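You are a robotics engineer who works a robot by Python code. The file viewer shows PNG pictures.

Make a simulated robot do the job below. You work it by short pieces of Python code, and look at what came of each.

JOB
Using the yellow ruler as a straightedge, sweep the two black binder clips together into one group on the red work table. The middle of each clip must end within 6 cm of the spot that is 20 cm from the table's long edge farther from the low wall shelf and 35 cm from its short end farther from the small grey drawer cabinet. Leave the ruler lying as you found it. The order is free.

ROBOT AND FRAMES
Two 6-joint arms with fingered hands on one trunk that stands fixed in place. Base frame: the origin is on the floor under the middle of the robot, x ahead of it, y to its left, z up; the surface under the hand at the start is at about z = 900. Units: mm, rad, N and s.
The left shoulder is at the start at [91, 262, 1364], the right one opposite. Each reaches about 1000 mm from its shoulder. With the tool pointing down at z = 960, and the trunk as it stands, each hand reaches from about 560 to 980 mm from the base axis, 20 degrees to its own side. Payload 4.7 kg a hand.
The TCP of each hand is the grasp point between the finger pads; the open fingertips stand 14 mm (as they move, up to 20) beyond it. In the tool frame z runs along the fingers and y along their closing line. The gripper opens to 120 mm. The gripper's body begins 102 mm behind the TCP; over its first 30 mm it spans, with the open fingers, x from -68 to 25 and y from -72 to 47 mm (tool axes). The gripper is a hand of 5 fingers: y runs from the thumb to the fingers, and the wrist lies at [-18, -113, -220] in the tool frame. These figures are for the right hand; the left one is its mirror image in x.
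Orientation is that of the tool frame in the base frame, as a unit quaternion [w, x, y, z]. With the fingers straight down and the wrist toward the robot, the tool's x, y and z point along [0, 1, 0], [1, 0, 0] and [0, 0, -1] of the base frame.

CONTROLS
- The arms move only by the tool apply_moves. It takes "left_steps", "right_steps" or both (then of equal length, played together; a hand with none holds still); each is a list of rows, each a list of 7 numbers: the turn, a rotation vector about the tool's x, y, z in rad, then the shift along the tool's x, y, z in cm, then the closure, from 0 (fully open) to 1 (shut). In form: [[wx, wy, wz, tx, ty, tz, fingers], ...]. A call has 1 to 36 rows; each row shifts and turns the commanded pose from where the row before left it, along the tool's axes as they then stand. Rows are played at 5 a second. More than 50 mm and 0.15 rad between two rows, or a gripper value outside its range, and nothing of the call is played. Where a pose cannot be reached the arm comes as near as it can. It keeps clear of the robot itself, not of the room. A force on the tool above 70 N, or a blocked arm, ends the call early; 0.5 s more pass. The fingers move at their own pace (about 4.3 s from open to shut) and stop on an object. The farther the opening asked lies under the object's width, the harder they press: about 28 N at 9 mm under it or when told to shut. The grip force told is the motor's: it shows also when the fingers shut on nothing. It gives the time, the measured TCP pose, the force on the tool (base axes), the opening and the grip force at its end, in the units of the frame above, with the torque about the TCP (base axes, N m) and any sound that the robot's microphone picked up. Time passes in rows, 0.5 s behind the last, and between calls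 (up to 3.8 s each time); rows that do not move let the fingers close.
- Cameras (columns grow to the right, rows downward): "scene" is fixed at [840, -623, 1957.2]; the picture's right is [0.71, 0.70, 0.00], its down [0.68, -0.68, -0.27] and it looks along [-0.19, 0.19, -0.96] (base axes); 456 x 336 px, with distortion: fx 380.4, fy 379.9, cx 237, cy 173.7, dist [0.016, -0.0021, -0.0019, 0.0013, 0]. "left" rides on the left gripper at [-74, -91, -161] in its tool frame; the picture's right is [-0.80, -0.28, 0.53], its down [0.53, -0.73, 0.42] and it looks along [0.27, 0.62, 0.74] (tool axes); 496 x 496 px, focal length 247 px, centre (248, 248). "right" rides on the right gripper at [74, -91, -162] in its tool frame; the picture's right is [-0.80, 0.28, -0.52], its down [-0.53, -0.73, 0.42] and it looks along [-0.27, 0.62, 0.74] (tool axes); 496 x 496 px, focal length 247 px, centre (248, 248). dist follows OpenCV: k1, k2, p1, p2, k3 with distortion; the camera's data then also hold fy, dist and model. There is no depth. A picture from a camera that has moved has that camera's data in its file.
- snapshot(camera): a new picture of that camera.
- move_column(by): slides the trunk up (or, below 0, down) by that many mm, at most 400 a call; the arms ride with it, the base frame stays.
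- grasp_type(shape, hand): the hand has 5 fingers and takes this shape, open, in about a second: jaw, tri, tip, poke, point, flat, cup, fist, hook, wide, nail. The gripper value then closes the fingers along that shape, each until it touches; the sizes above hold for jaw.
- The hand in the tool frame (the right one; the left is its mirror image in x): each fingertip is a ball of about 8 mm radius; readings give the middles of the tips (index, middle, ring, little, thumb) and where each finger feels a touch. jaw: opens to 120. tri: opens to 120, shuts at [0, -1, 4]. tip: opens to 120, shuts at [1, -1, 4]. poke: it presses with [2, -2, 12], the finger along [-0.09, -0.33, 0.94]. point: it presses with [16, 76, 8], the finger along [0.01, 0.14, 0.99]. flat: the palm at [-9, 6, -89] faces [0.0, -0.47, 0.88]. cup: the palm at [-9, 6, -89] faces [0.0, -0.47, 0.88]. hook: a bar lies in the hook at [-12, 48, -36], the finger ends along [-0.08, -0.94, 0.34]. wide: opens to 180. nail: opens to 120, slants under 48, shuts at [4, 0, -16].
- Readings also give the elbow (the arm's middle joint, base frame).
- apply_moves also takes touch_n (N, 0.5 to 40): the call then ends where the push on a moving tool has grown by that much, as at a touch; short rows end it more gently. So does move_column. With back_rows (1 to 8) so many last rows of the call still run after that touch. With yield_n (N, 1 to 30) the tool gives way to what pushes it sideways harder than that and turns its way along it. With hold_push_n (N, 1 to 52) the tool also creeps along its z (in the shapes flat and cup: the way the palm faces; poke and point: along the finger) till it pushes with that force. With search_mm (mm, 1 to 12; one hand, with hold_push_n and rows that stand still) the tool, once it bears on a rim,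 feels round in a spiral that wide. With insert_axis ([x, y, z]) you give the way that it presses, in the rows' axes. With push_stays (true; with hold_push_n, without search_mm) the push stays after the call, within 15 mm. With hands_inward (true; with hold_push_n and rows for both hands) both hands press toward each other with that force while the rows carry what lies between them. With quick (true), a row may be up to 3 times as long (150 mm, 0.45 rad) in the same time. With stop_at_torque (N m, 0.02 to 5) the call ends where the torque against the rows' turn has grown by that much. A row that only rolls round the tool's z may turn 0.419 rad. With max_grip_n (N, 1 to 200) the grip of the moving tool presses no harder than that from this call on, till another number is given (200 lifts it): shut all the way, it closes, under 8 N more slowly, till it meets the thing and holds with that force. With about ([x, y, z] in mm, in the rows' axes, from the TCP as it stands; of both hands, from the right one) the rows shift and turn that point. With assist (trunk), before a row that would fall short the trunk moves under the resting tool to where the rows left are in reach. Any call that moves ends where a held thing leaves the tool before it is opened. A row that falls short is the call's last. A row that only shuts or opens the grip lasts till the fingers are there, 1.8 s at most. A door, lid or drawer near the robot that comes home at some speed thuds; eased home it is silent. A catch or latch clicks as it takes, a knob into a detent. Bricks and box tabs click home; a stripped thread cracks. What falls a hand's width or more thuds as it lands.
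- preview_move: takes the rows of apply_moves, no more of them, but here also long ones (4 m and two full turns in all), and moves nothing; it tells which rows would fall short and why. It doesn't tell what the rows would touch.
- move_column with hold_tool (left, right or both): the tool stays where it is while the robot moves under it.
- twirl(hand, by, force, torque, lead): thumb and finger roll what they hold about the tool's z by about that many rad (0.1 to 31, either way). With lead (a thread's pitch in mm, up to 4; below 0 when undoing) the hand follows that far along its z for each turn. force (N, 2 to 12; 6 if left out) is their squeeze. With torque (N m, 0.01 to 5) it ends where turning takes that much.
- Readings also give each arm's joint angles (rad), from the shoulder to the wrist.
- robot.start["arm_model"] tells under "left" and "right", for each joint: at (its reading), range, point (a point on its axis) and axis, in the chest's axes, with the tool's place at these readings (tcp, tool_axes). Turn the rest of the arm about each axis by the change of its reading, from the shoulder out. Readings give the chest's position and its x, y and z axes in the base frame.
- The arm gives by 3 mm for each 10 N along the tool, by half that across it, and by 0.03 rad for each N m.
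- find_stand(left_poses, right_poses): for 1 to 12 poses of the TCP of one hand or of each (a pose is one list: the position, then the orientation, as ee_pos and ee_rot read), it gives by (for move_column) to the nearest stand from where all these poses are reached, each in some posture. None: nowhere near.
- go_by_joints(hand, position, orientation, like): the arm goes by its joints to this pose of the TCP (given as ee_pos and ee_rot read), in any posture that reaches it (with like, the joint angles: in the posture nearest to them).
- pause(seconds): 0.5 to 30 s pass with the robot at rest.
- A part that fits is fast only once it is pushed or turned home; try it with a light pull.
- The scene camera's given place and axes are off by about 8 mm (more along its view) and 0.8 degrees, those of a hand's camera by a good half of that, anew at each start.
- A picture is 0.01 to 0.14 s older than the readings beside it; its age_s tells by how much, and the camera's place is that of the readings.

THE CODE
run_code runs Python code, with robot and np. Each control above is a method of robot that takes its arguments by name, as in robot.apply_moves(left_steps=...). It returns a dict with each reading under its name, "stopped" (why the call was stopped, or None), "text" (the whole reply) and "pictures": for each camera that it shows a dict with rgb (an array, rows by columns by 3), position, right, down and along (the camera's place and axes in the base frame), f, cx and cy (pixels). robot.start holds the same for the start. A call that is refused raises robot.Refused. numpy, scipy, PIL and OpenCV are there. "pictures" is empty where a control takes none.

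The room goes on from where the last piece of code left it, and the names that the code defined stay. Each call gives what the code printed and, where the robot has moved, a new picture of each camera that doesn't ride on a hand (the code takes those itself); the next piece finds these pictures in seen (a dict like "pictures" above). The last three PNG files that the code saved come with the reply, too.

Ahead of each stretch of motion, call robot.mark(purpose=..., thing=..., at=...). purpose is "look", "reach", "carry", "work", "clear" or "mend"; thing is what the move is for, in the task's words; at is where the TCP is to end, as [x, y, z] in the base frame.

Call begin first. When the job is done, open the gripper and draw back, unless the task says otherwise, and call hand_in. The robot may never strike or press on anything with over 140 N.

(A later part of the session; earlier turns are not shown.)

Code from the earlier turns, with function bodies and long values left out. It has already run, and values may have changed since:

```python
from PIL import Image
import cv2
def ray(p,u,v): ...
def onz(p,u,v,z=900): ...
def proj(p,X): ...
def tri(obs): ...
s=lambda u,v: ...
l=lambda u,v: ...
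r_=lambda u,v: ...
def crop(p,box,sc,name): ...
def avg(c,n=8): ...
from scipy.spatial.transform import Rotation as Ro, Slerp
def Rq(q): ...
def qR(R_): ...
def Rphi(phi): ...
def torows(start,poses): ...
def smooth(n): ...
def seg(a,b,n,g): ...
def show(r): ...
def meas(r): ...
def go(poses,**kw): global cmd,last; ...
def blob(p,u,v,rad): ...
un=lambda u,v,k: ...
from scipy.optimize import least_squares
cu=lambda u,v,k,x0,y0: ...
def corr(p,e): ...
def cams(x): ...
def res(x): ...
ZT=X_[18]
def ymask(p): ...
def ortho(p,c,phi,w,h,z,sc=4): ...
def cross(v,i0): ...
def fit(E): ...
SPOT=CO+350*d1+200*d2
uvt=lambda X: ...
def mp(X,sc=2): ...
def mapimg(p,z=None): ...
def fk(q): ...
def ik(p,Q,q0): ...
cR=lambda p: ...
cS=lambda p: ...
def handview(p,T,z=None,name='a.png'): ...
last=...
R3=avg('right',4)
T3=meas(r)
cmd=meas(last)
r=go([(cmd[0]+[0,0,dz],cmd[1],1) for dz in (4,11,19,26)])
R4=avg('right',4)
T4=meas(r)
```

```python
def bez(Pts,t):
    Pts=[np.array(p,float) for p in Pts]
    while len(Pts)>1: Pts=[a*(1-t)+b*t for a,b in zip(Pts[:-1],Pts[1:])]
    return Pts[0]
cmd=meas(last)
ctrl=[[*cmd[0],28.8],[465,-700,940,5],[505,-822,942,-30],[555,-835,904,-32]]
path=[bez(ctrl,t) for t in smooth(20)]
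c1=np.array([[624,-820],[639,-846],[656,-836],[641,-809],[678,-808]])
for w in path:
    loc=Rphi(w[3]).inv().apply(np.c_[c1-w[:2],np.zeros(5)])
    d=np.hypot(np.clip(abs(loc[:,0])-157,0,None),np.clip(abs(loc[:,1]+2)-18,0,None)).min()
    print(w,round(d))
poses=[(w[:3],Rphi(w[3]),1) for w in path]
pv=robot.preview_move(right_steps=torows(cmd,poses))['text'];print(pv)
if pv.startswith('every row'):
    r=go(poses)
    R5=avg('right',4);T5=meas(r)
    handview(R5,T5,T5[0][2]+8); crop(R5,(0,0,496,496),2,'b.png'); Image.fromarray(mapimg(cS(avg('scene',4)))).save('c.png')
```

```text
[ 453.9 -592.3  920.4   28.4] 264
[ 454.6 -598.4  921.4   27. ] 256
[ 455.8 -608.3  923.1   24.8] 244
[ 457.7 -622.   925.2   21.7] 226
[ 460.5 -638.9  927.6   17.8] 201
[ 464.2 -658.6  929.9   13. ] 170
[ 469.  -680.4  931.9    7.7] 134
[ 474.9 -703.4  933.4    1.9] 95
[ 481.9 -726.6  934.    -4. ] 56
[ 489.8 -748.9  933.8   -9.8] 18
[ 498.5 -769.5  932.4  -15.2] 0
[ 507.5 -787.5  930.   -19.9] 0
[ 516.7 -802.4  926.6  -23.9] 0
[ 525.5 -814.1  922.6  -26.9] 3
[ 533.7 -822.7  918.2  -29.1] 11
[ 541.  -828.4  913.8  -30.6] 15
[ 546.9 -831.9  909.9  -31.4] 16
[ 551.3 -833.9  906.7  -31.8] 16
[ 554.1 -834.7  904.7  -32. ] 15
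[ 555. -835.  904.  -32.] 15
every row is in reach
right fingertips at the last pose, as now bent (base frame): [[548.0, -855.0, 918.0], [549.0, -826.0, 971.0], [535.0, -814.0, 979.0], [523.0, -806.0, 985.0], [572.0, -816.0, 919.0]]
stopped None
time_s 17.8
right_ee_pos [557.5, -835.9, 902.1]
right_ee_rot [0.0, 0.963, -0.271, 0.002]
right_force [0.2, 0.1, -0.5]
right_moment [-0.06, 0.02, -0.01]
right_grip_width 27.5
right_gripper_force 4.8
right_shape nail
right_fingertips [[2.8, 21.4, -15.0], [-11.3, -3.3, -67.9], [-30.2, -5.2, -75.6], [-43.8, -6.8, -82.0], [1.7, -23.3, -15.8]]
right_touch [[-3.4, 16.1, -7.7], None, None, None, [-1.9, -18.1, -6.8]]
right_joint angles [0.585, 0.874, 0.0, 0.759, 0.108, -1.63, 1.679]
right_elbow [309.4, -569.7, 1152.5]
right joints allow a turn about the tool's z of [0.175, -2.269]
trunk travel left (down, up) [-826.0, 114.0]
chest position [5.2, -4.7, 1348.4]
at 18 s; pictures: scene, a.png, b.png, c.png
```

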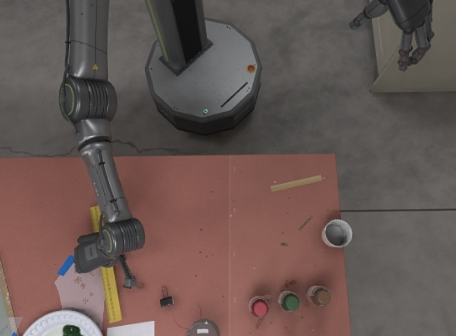

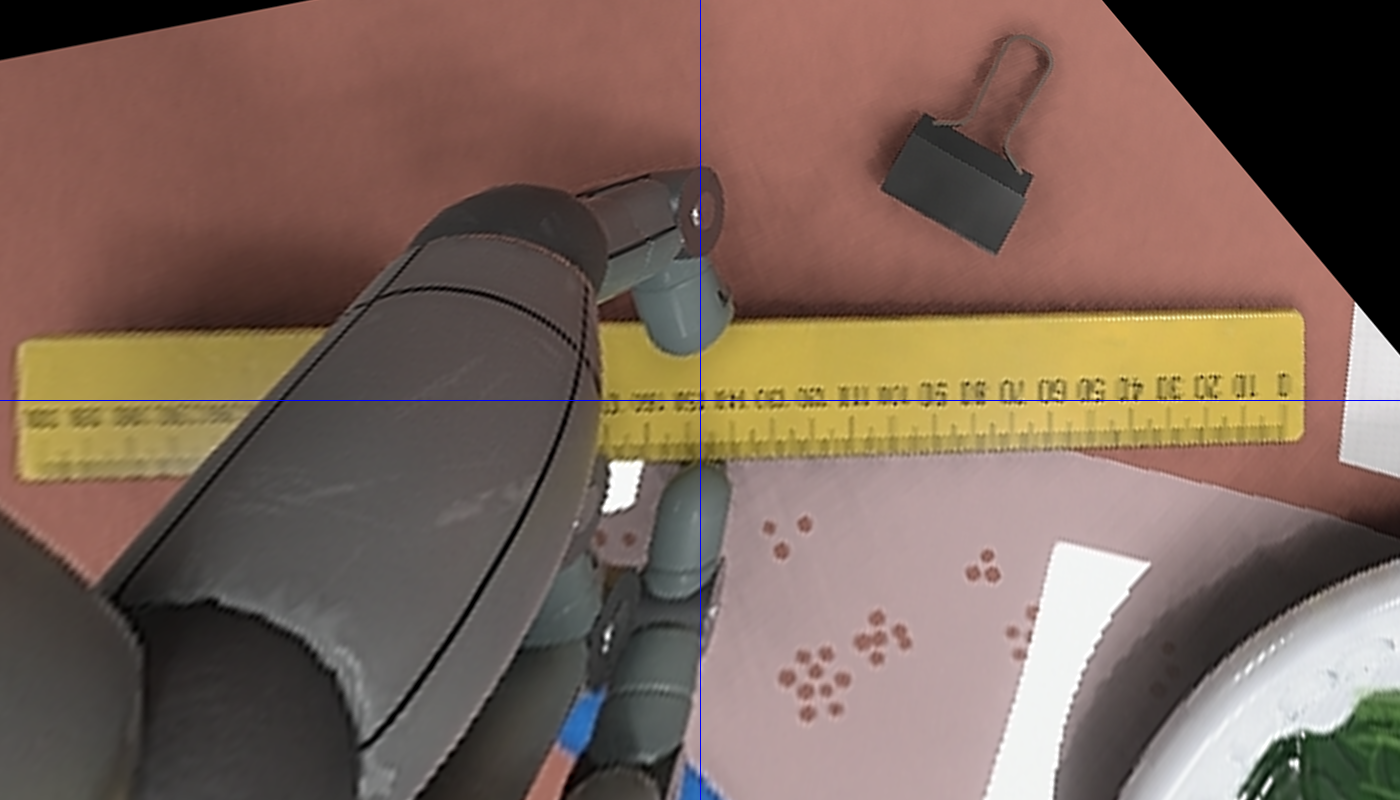

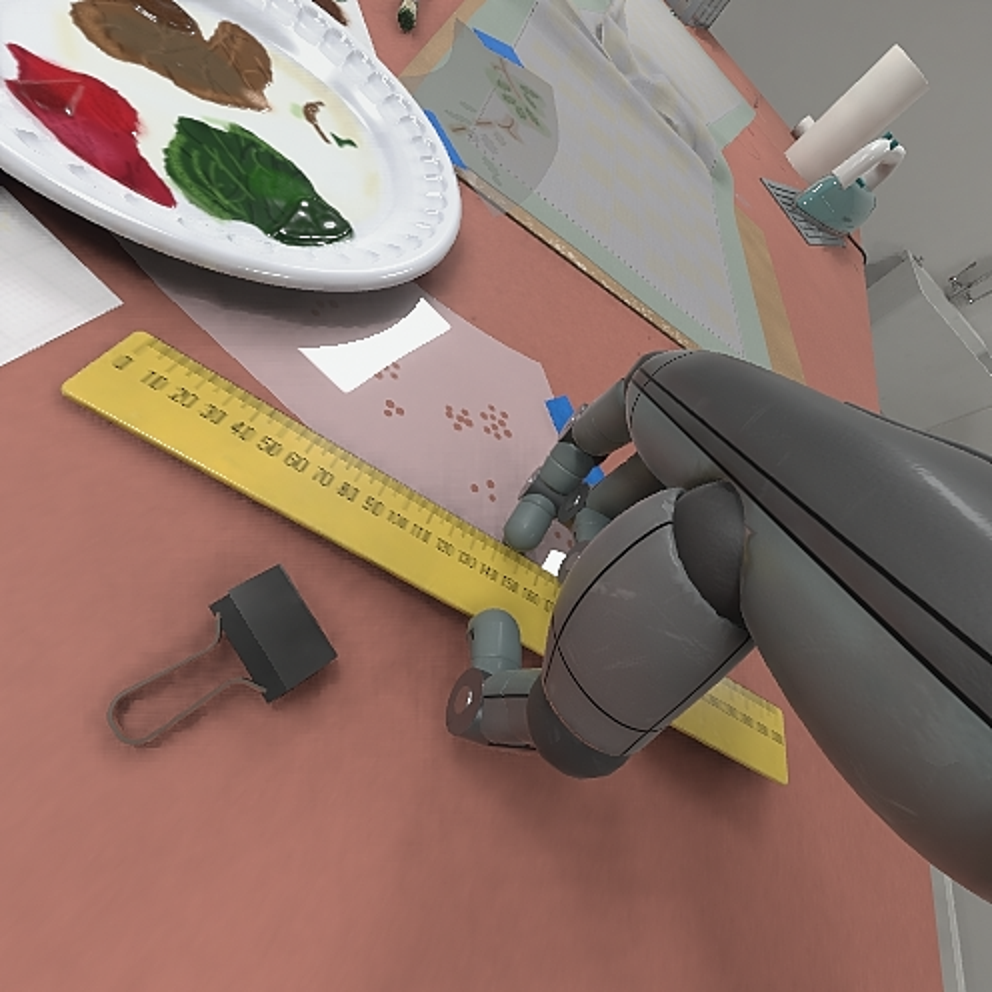

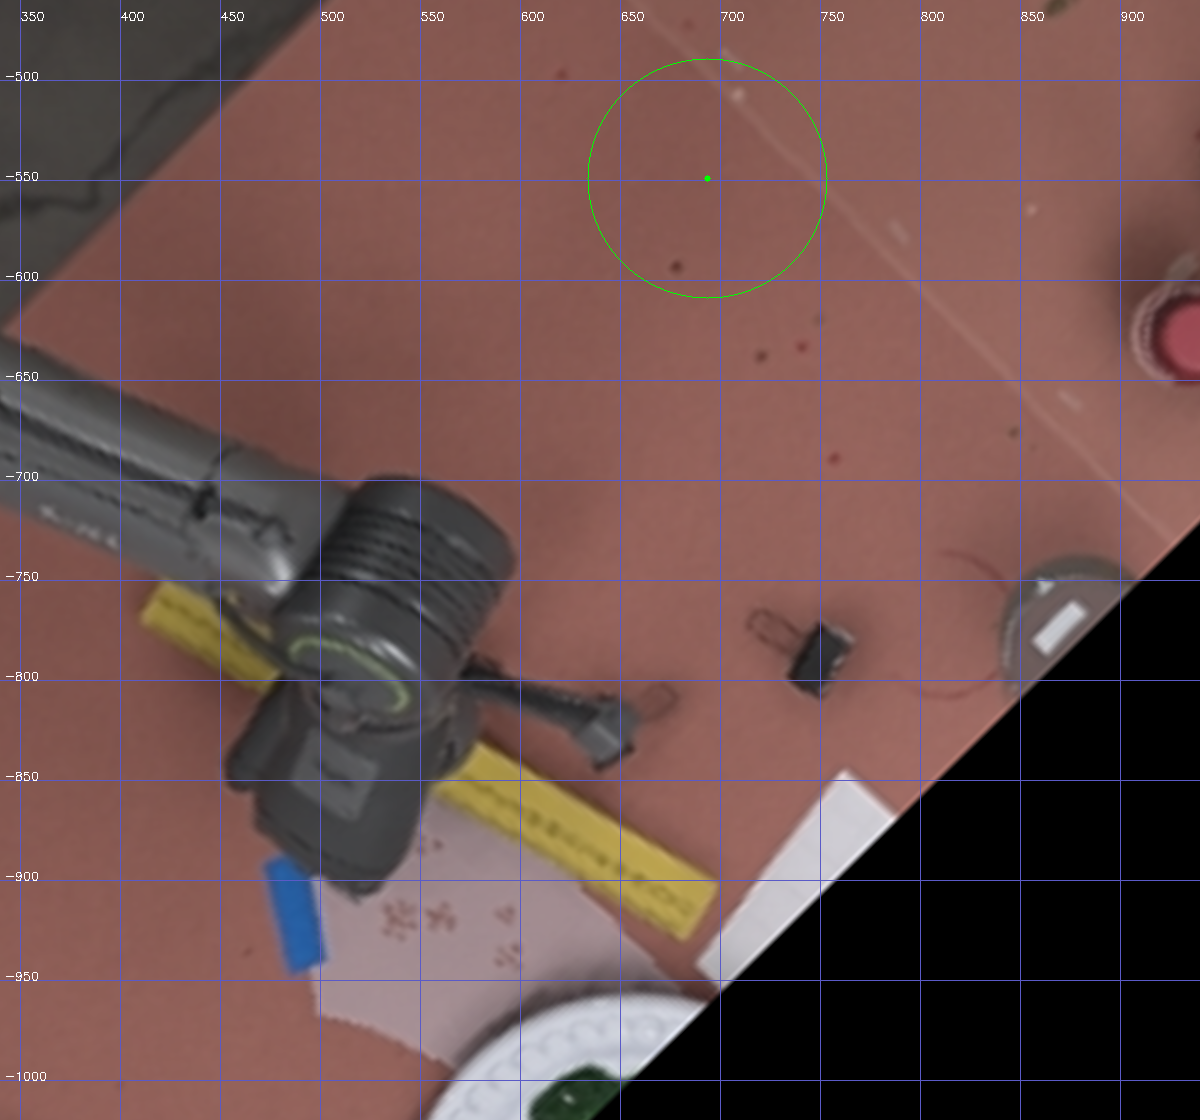

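```python
def cr(p,box,sc):
    im=Image.fromarray(p['rgb']).crop(box); a=np.array(im.resize((im.width*sc,im.height*sc),Image.BICUBIC)).astype(float); return (255*(a/255)**0.6).astype(np.uint8)
Image.fromarray(np.vstack([np.hstack([cr(R3,(250,72,300,122),12),cr(R4,(240,88,290,138),12)]),np.hstack([cr(R3,(198,15,248,65),12),cr(R5,(100,275,175,350),8)])])).save('a.png')
crop(R5,(320,0,496,200),5,'b.png')
def rulerfit(p,T,x0=None):
    c=cR(p); a=p['rgb'].astype(float); m=(((a[...,1]-a[...,2])/(a[...,0]+1)>0.2)&(a[...,1]/(a[...,0]+1)>0.8)&(a[...,0]>140)).astype(np.uint8)
    m[:140]=0
    n,lab,stt,_=cv2.connectedComponentsWithStats(m); out=[]
    loc=lambda uv,z:T[1].inv().apply(onz(c,*uv,z)-T[0])
    cs=[]
    for sgn,seed in((1,(100,205)),(-1,(372,362))):
        l_=lab[seed[1],seed[0]]; ys,xs=np.nonzero(lab==l_); Pl=np.array([loc((u,v),T[0][2]+8) for u,v in zip(xs,ys)])
        e=np.percentile(sgn*Pl[:,0],99.9)+.3; k=(sgn*Pl[:,0]>e-14)&(sgn*Pl[:,0]<e-3)
        for y,yy in((Pl[k,1].min(),-16.8),(Pl[k,1].max(),16.8)):
            cs.append(([sgn*156,yy,0],proj(c,T[0]+T[1].apply([sgn*e,y,Pl[k,2].mean()]))))
    def W(x,q): return T[0]+T[1].apply(x[:3]+Ro.from_rotvec(x[3:]).apply(q))
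    f=lambda x:np.r_[np.concatenate([proj(c,W(x,q))-uv for q,uv in cs]),x[3]/0.03,(x[0]+1)/1.0]
    x=least_squares(f,[0,0,-9,0,0,0]).x
    print('ruler in tool',x[:3],np.degrees(x[3:]),'top z at x=-156,0,60,120,156',[round(W(x,[s_,-17,0])[2],1) for s_ in(-156,0,60,120,156)])
for p,T in((R3,T3),(R4,T4),(R5,T5)): rulerfit(p,T)
```

```text
ruler in tool [-1.  -3.7 -9.6] [ 0.1  0.4 -0.4] top z at x=-156,0,60,120,156 [np.float64(903.3), np.float64(903.5), np.float64(903.6), np.float64(903.6), np.float64(903.7)]
ruler in tool [-86.8  -1.9 -61.5] [-9.9 41.3 -1.2] top z at x=-156,0,60,120,156 [np.float64(877.7), np.float64(979.2), np.float64(1018.3), np.float64(1057.3), np.float64(1080.8)]
ruler in tool [-1.1 -2.6 -8.9] [-0.1 -3.1  0.2] top z at x=-156,0,60,120,156 [np.float64(918.8), np.float64(911.0), np.float64(908.0), np.float64(905.0), np.float64(903.3)]
at 18 s; pictures: a.png, b.png
```

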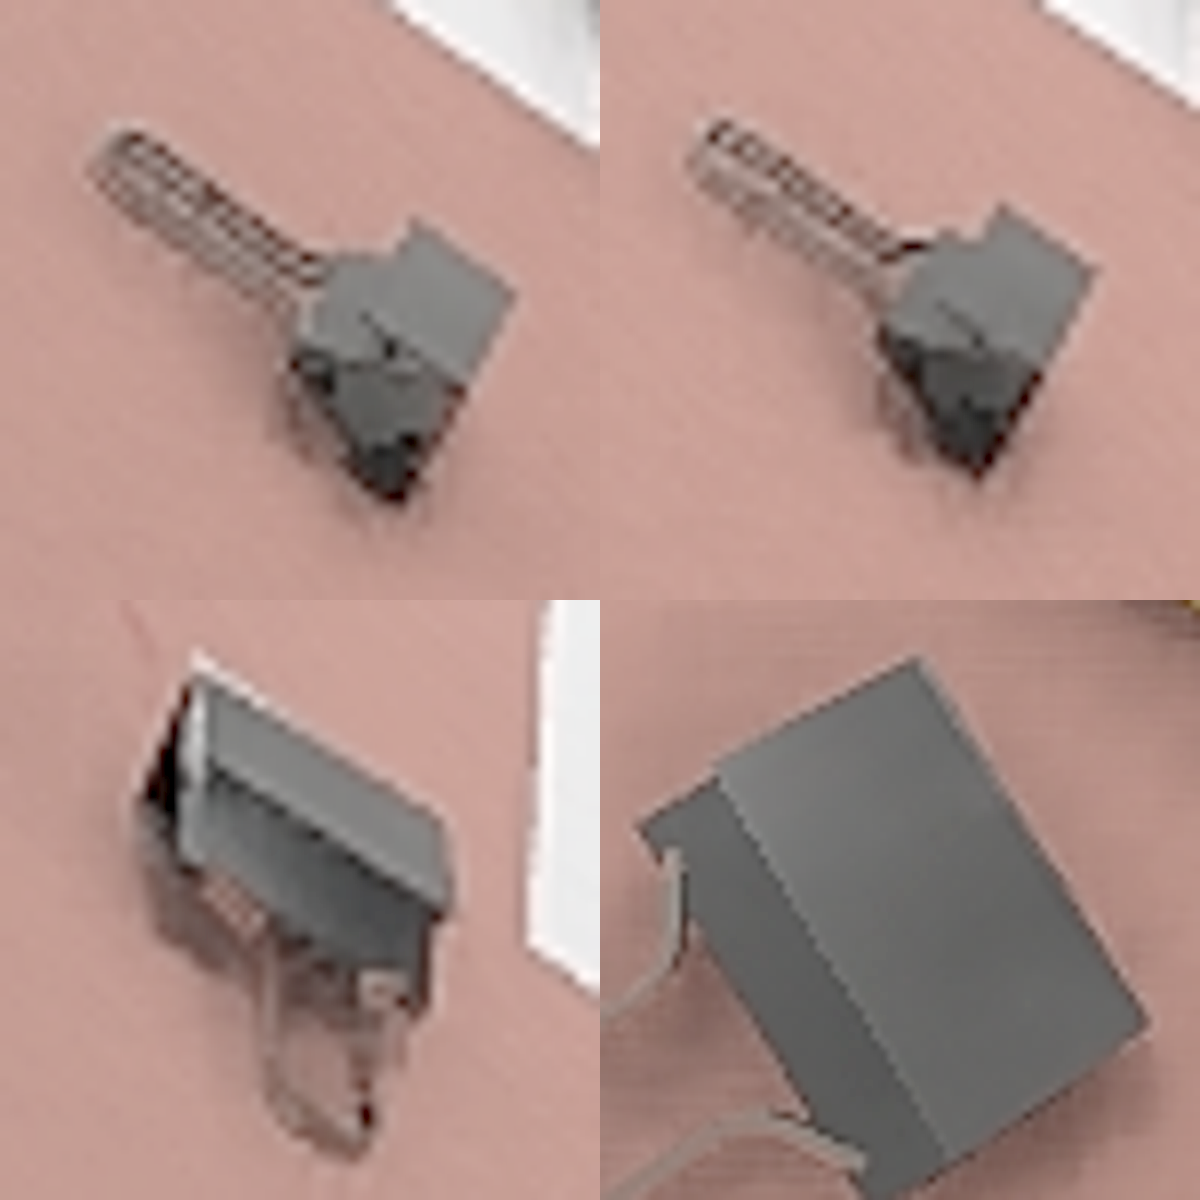

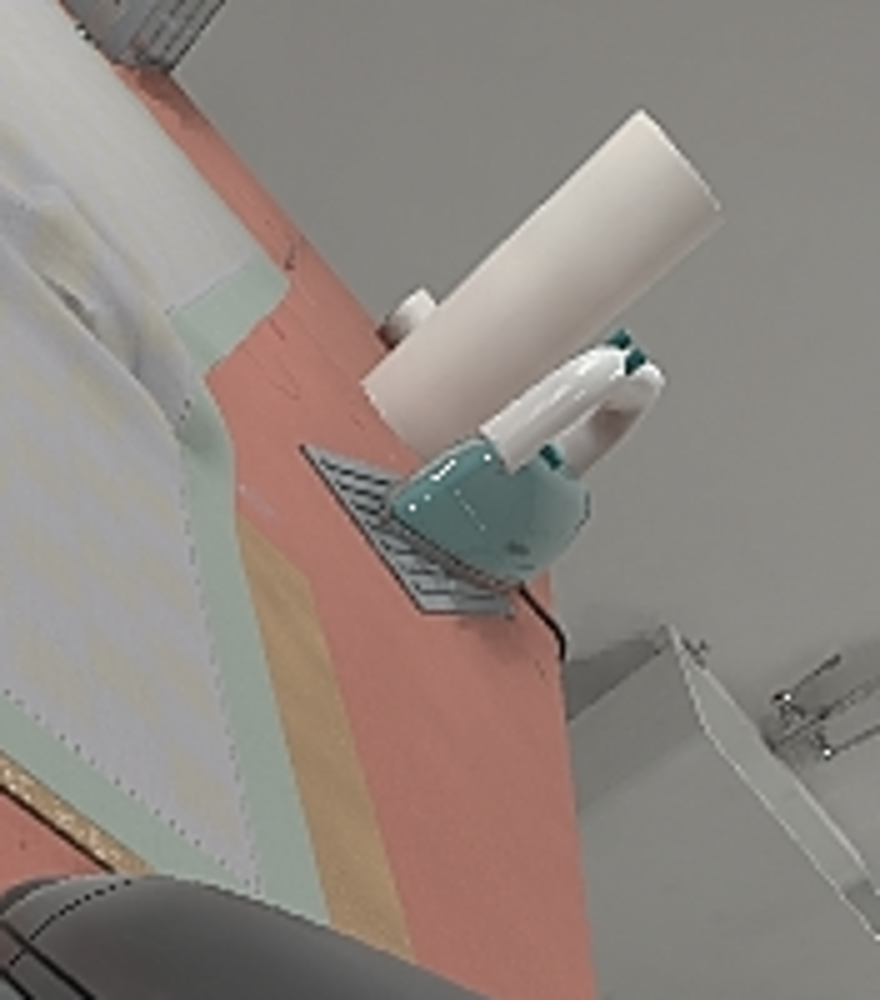

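```python
cmd=meas(last); p0=cmd[0].copy()
hd=np.array([np.cos(np.radians(51)),np.sin(np.radians(51))])
ss=[1,3,7,12,18,25,33,41,49,57,65,73,81,88,94,99,102]
zz=[900.3,898.6,897.6]+[897.2]*14
poses=[([*(p0[:2]+hd*s_),z],Rphi(-32),1) for s_,z in zip(ss,zz)]
robot.mark(purpose='work',thing='black binder clips',at=[float(v) for v in poses[-1][0]])
pv=robot.preview_move(right_steps=torows(cmd,poses))['text'];print(pv)
def look():
    global RL,TL,SL
    RL=avg('right',4);TL=meas(last);SL=avg('scene',4)
    handview(RL,TL,ZT+5); crop(RL,(0,0,496,496),2,'b.png'); Image.fromarray(mapimg(cS(SL))).save('c.png')
    try: rulerfit(RL,TL)
    except Exception as e: print(e)
if pv.startswith('every row'):
    r=go(poses); look()
```

```text
every row is in reach
right fingertips at the last pose, as now bent (base frame): [[613.0, -776.0, 913.0], [614.0, -748.0, 966.0], [600.0, -735.0, 974.0], [589.0, -727.0, 980.0], [637.0, -737.0, 914.0]]
stopped None
time_s 22.5
right_ee_pos [621.0, -757.8, 897.2]
right_ee_rot [-0.001, 0.96, -0.279, 0.001]
right_force [-0.2, 0.0, -0.4]
right_moment [0.05, -0.02, -0.03]
right_grip_width 27.5
right_gripper_force 5.2
right_shape nail
right_fingertips [[2.8, 21.4, -15.0], [-11.3, -3.3, -67.9], [-30.2, -5.2, -75.6], [-43.8, -6.8, -82.0], [1.7, -23.3, -15.8]]
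right_touch [[-2.1, 16.1, -8.4], None, None, None, [-2.9, -17.9, -6.0]]
right_joint angles [0.712, 0.742, 0.0, 0.702, -0.019, -1.696, 1.749]
right_elbow [362.1, -519.3, 1149.4]
right joints allow a turn about the tool's z of [0.175, -2.618]
trunk travel left (down, up) [-826.0, 114.0]
chest position [5.5, -4.3, 1348.4]
ruler in tool [ -1.2  -4.3 -10.2] [ 0.  -1.5 -1.1] top z at x=-156,0,60,120,156 [np.float64(911.5), np.float64(907.5), np.float64(906.0), np.float64(904.5), np.float64(903.5)]
at 23 s; pictures: scene, a.png, b.png, c.png
```

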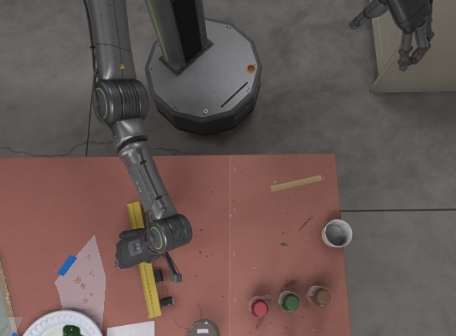

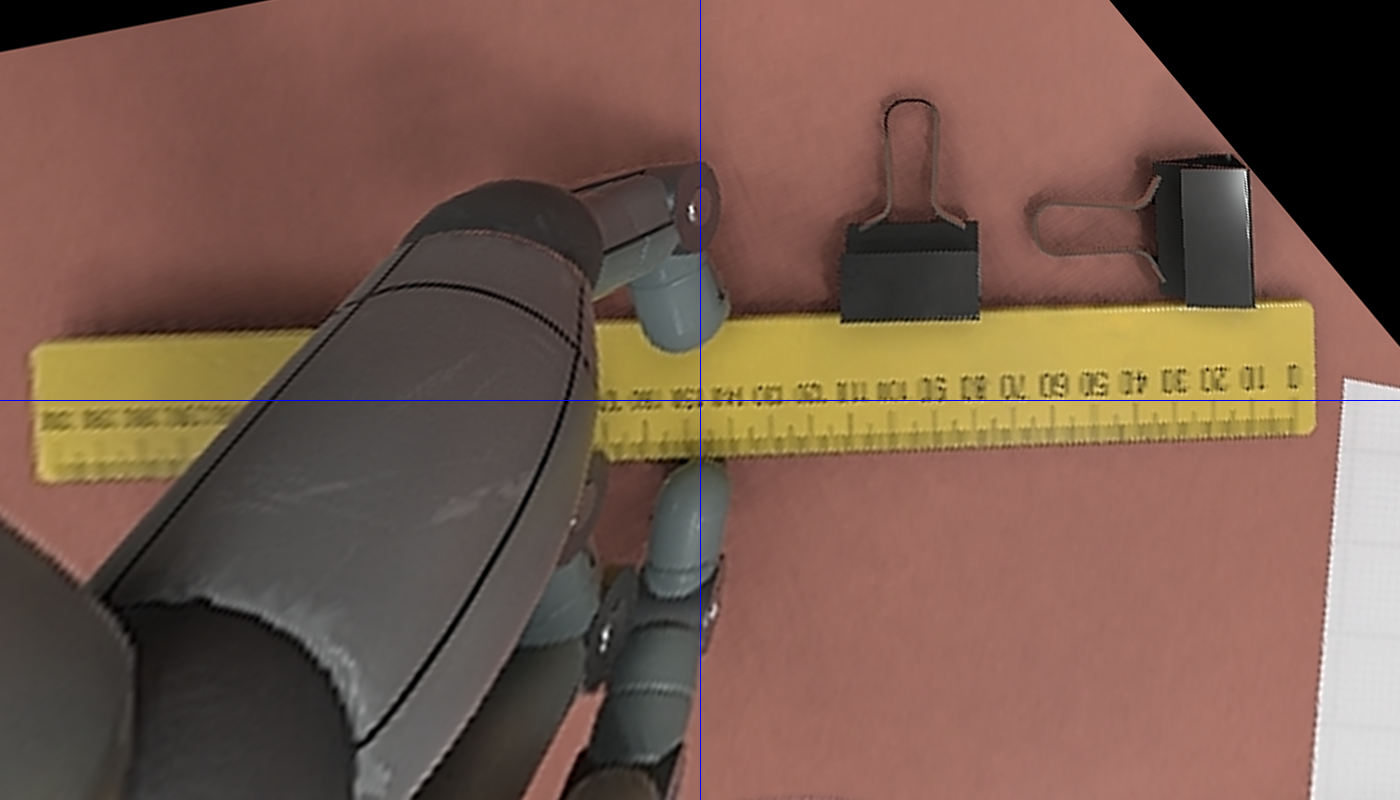

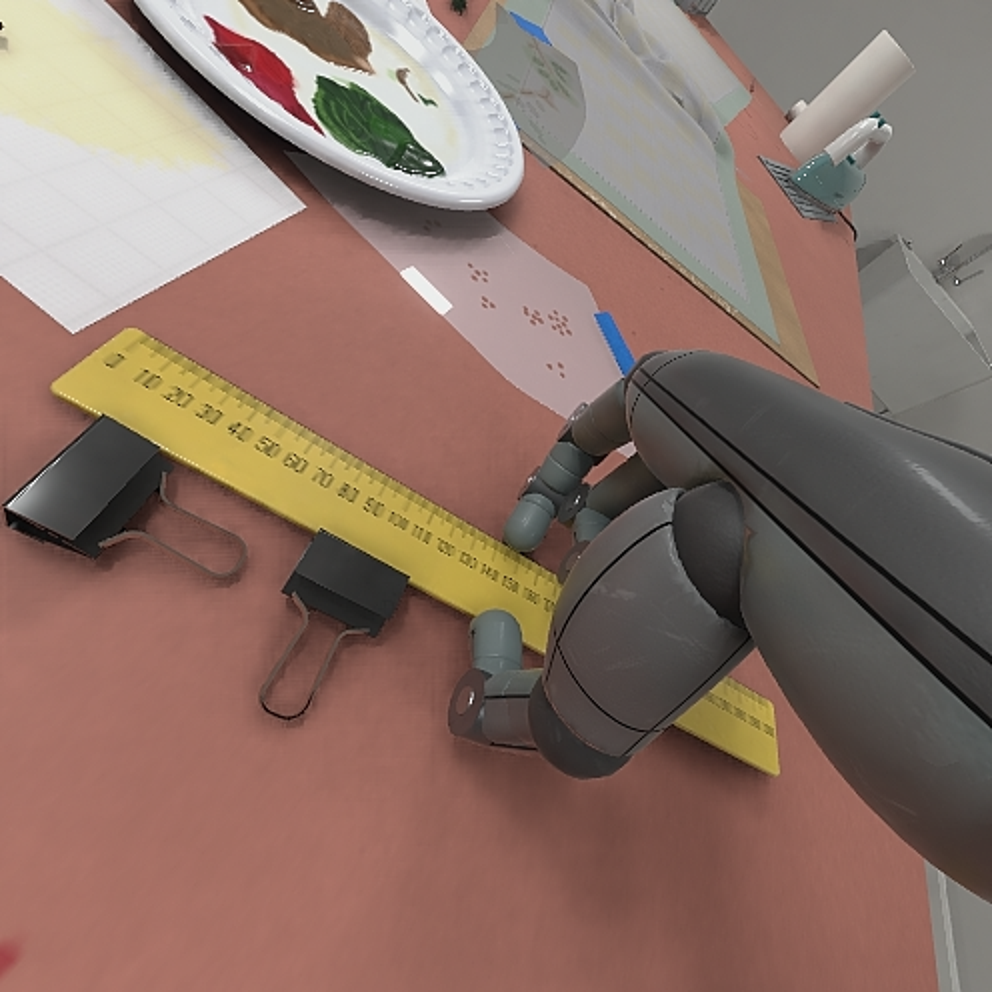

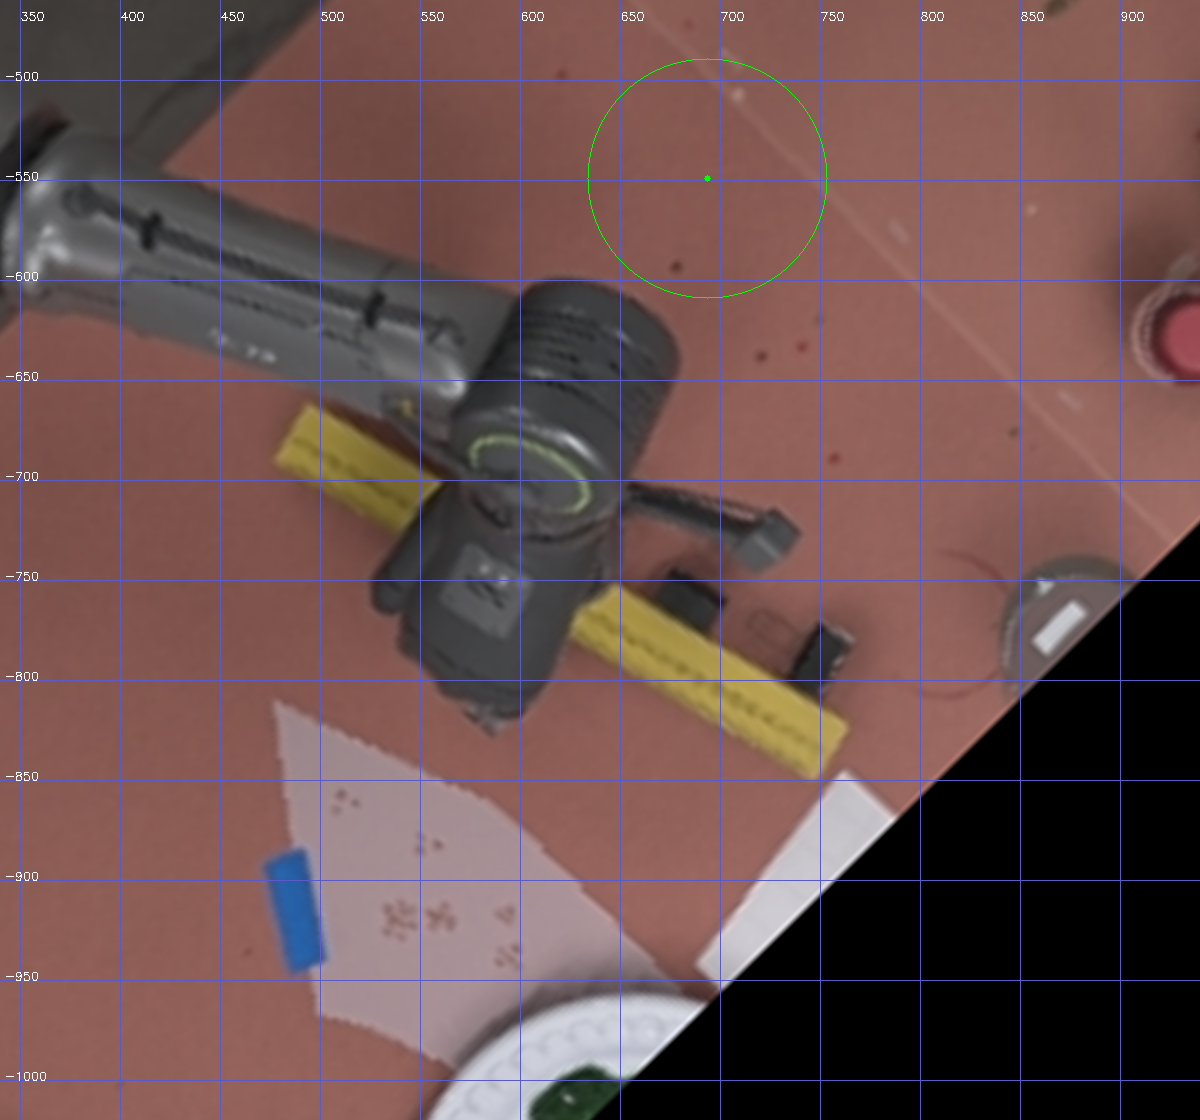

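```python
cmd=meas(last)
phi_of=lambda Q:np.degrees(np.arctan2(*Q.apply([1,0,0])[1::-1]))
GL=np.array([85,-41,0.]); G0=(cmd[0]+cmd[1].apply(GL))[:2]; ph0=phi_of(cmd[1])
def curve(ph1,Lg,Lt=110):
    s_=np.linspace(0,Lg,600); t=np.clip(s_/Lt,0,1); ph=ph0+(ph1-ph0)*(t+t*t-t**3)
    h=np.radians(ph+91); G=G0+np.cumsum(np.c_[np.cos(h),np.sin(h)],0)*(s_[1]-s_[0]); return s_,ph,G
ph1,Lg=least_squares(lambda x:curve(*x)[2][-1]-SPOT,[15,230]).x; print(G0,ph1,Lg)
s_,ph,G=curve(ph1,Lg)
sv=np.cumsum([1.5,3,5,6]+[7]*14+[8,8,8,7,5,3]); poses=[]
for a_ in sv:
    i=np.searchsorted(s_,a_); Q=Rphi(ph[i]); poses.append(([*(G[i]-Q.apply(GL)[:2]),897.0],Q,1))
print(np.array([[*p,phi_of(Q)] for p,Q,g in poses]))
robot.mark(purpose='work',thing='black binder clips',at=[*map(float,SPOT-Rphi(ph1).apply(GL)[:2]),897])
pv=robot.preview_move(right_steps=torows(cmd,poses))['text'];print(pv)
if pv.startswith('every row'):
    r=go(poses); look()
```

```text
[ 714.7 -768.7] 13.53011020358148 226.9425447842379
[[ 621.9 -757.2  897.   -31.8]
 [ 623.2 -756.8  897.   -30.4]
 [ 625.4 -756.2  897.   -28. ]
 [ 627.8 -755.7  897.   -25.1]
 [ 630.8 -755.2  897.   -21.4]
 [ 633.6 -754.9  897.   -17.6]
 [ 636.6 -754.4  897.   -13.6]
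 [ 639.3 -753.7  897.    -9.9]
 [ 642.2 -752.7  897.    -5.9]
 [ 644.7 -751.4  897.    -2.4]
 [ 647.1 -749.5  897.     1.2]
 [ 649.1 -747.2  897.     4.3]
 [ 650.7 -744.1  897.     7.2]
 [ 651.8 -740.6  897.     9.5]
 [ 652.2 -736.1  897.    11.5]
 [ 652.  -731.1  897.    12.8]
 [ 650.9 -725.   897.    13.5]
 [ 649.3 -718.5  897.    13.5]
 [ 647.3 -710.8  897.    13.5]
 [ 645.3 -703.1  897.    13.5]
 [ 643.3 -695.4  897.    13.5]
 [ 641.5 -688.5  897.    13.5]
 [ 640.3 -683.7  897.    13.5]
 [ 639.5 -680.8  897.    13.5]]
every row is in reach
right fingertips at the last pose, as now bent (base frame): [[649.0, -700.0, 913.0], [629.0, -679.0, 966.0], [610.0, -680.0, 974.0], [596.0, -682.0, 980.0], [637.0, -655.0, 914.0]]
stopped None
time_s 28.5
right_ee_pos [640.6, -679.7, 897.4]
right_ee_rot [-0.002, 0.993, 0.119, -0.003]
right_force [0.0, -0.5, -0.7]
right_moment [-0.01, -0.01, 0.0]
right_grip_width 27.1
right_gripper_force 4.6
right_shape nail
right_fingertips [[2.8, 21.4, -15.0], [-11.3, -3.3, -67.9], [-30.2, -5.2, -75.6], [-43.8, -6.8, -82.0], [4.0, -23.9, -15.7]]
right_touch [[-1.9, 15.9, -8.0], None, None, None, [-2.5, -17.6, -6.5]]
right_joint angles [0.429, 0.726, 0.0, 1.311, 0.082, -1.578, 1.216]
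right_elbow [270.5, -533.7, 1078.3]
right joints allow a turn about the tool's z of [1.047, -2.094]
trunk travel left (down, up) [-826.0, 114.0]
chest position [5.2, -4.3, 1348.2]
ruler in tool [ -1.   -2.9 -10.5] [-0.  -1.   0.3] top z at x=-156,0,60,120,156 [np.float64(911.6), np.float64(907.9), np.float64(906.5), np.float64(905.1), np.float64(904.3)]
at 28 s; pictures: scene, a.png, b.png, c.png
```

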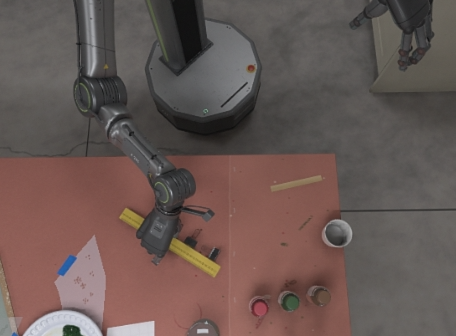

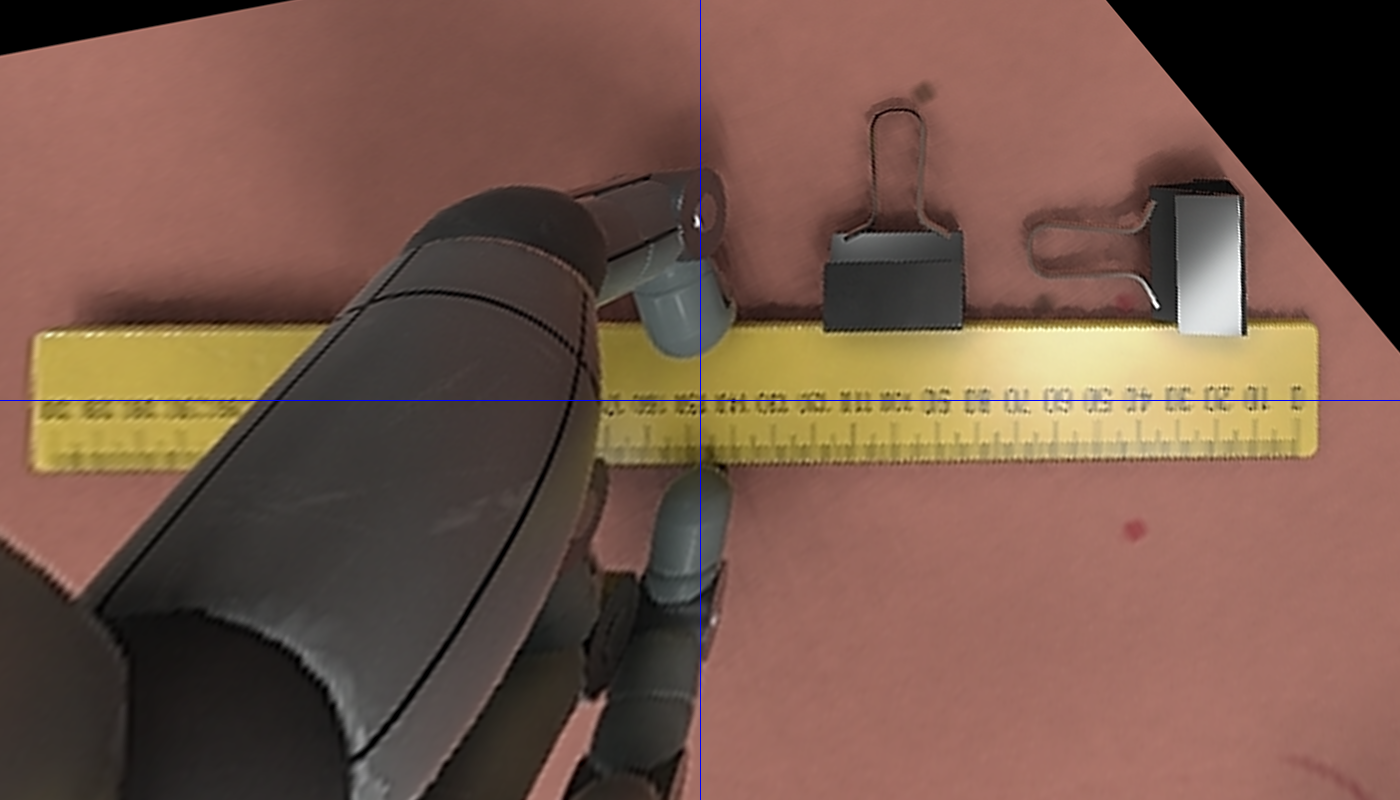

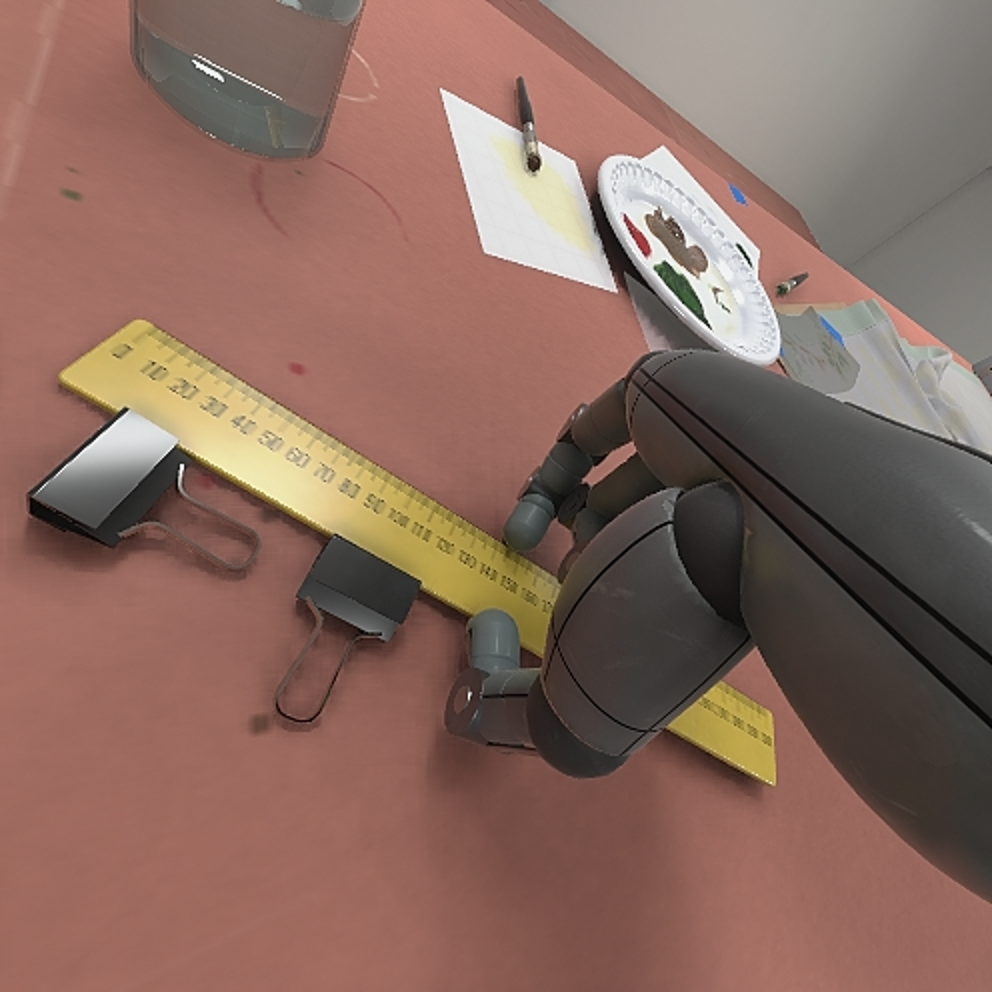

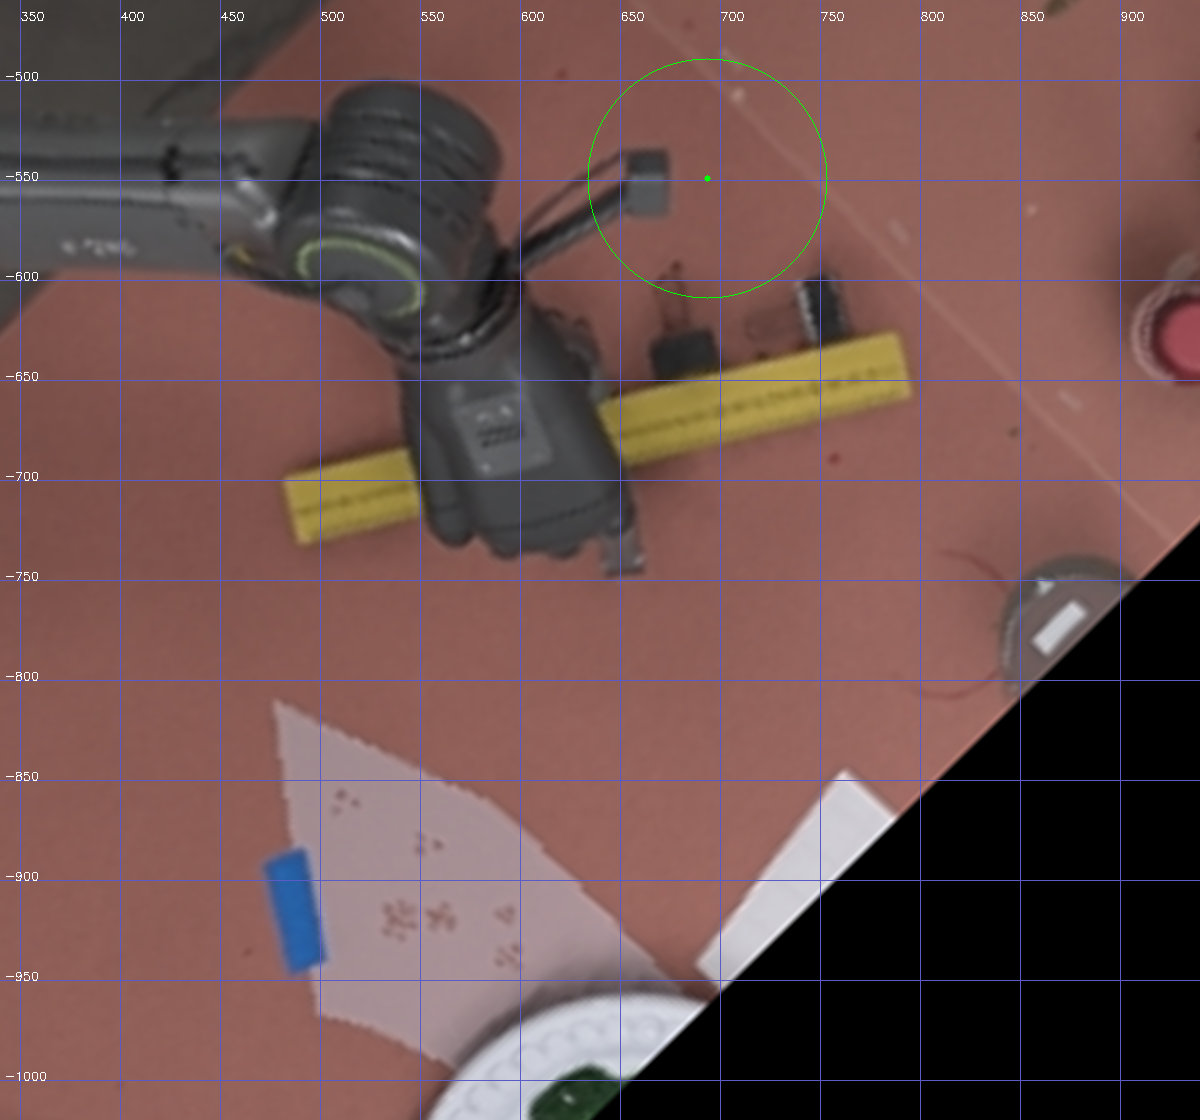

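```python
cmd=meas(last); GL=np.array([82.5,-38,0.]); Q=Rphi(13.7)
end=[*map(float,SPOT-Q.apply(GL)[:2]),897.0]; print(end)
robot.mark(purpose='work',thing='black binder clips',at=end)
r=go(seg(cmd,(end,Q),13,1)); look()
```

```text
[622.7654850051902, -605.5868911692652, 897.0]
stopped None
time_s 31.3
right_ee_pos [622.2, -605.9, 897.4]
right_ee_rot [0.002, 0.993, 0.118, 0.001]
right_force [0.1, -0.9, -0.2]
right_moment [0.02, -0.01, -0.03]
right_grip_width 27.1
right_gripper_force 5.0
right_shape nail
right_fingertips [[2.8, 21.4, -15.0], [-11.3, -3.3, -67.9], [-30.2, -5.2, -75.6], [-43.8, -6.8, -82.0], [4.0, -23.9, -15.7]]
right_touch [[-2.5, 16.4, -8.9], None, None, None, [-1.9, -18.4, -6.9]]
right_joint angles [0.374, 0.627, 0.0, 1.531, -0.016, -1.737, 1.26]
right_elbow [256.3, -504.7, 1040.7]
right joints allow a turn about the tool's z of [0.698, -2.967]
trunk travel left (down, up) [-826.0, 114.0]
chest position [5.2, -3.9, 1348.2]
ruler in tool [-1.1 -2.  -9. ] [-0.1 -1.5 -0.1] top z at x=-156,0,60,120,156 [np.float64(910.2), np.float64(906.3), np.float64(904.8), np.float64(903.3), np.float64(902.4)]
at 32 s; pictures: scene, a.png, b.png, c.png
```

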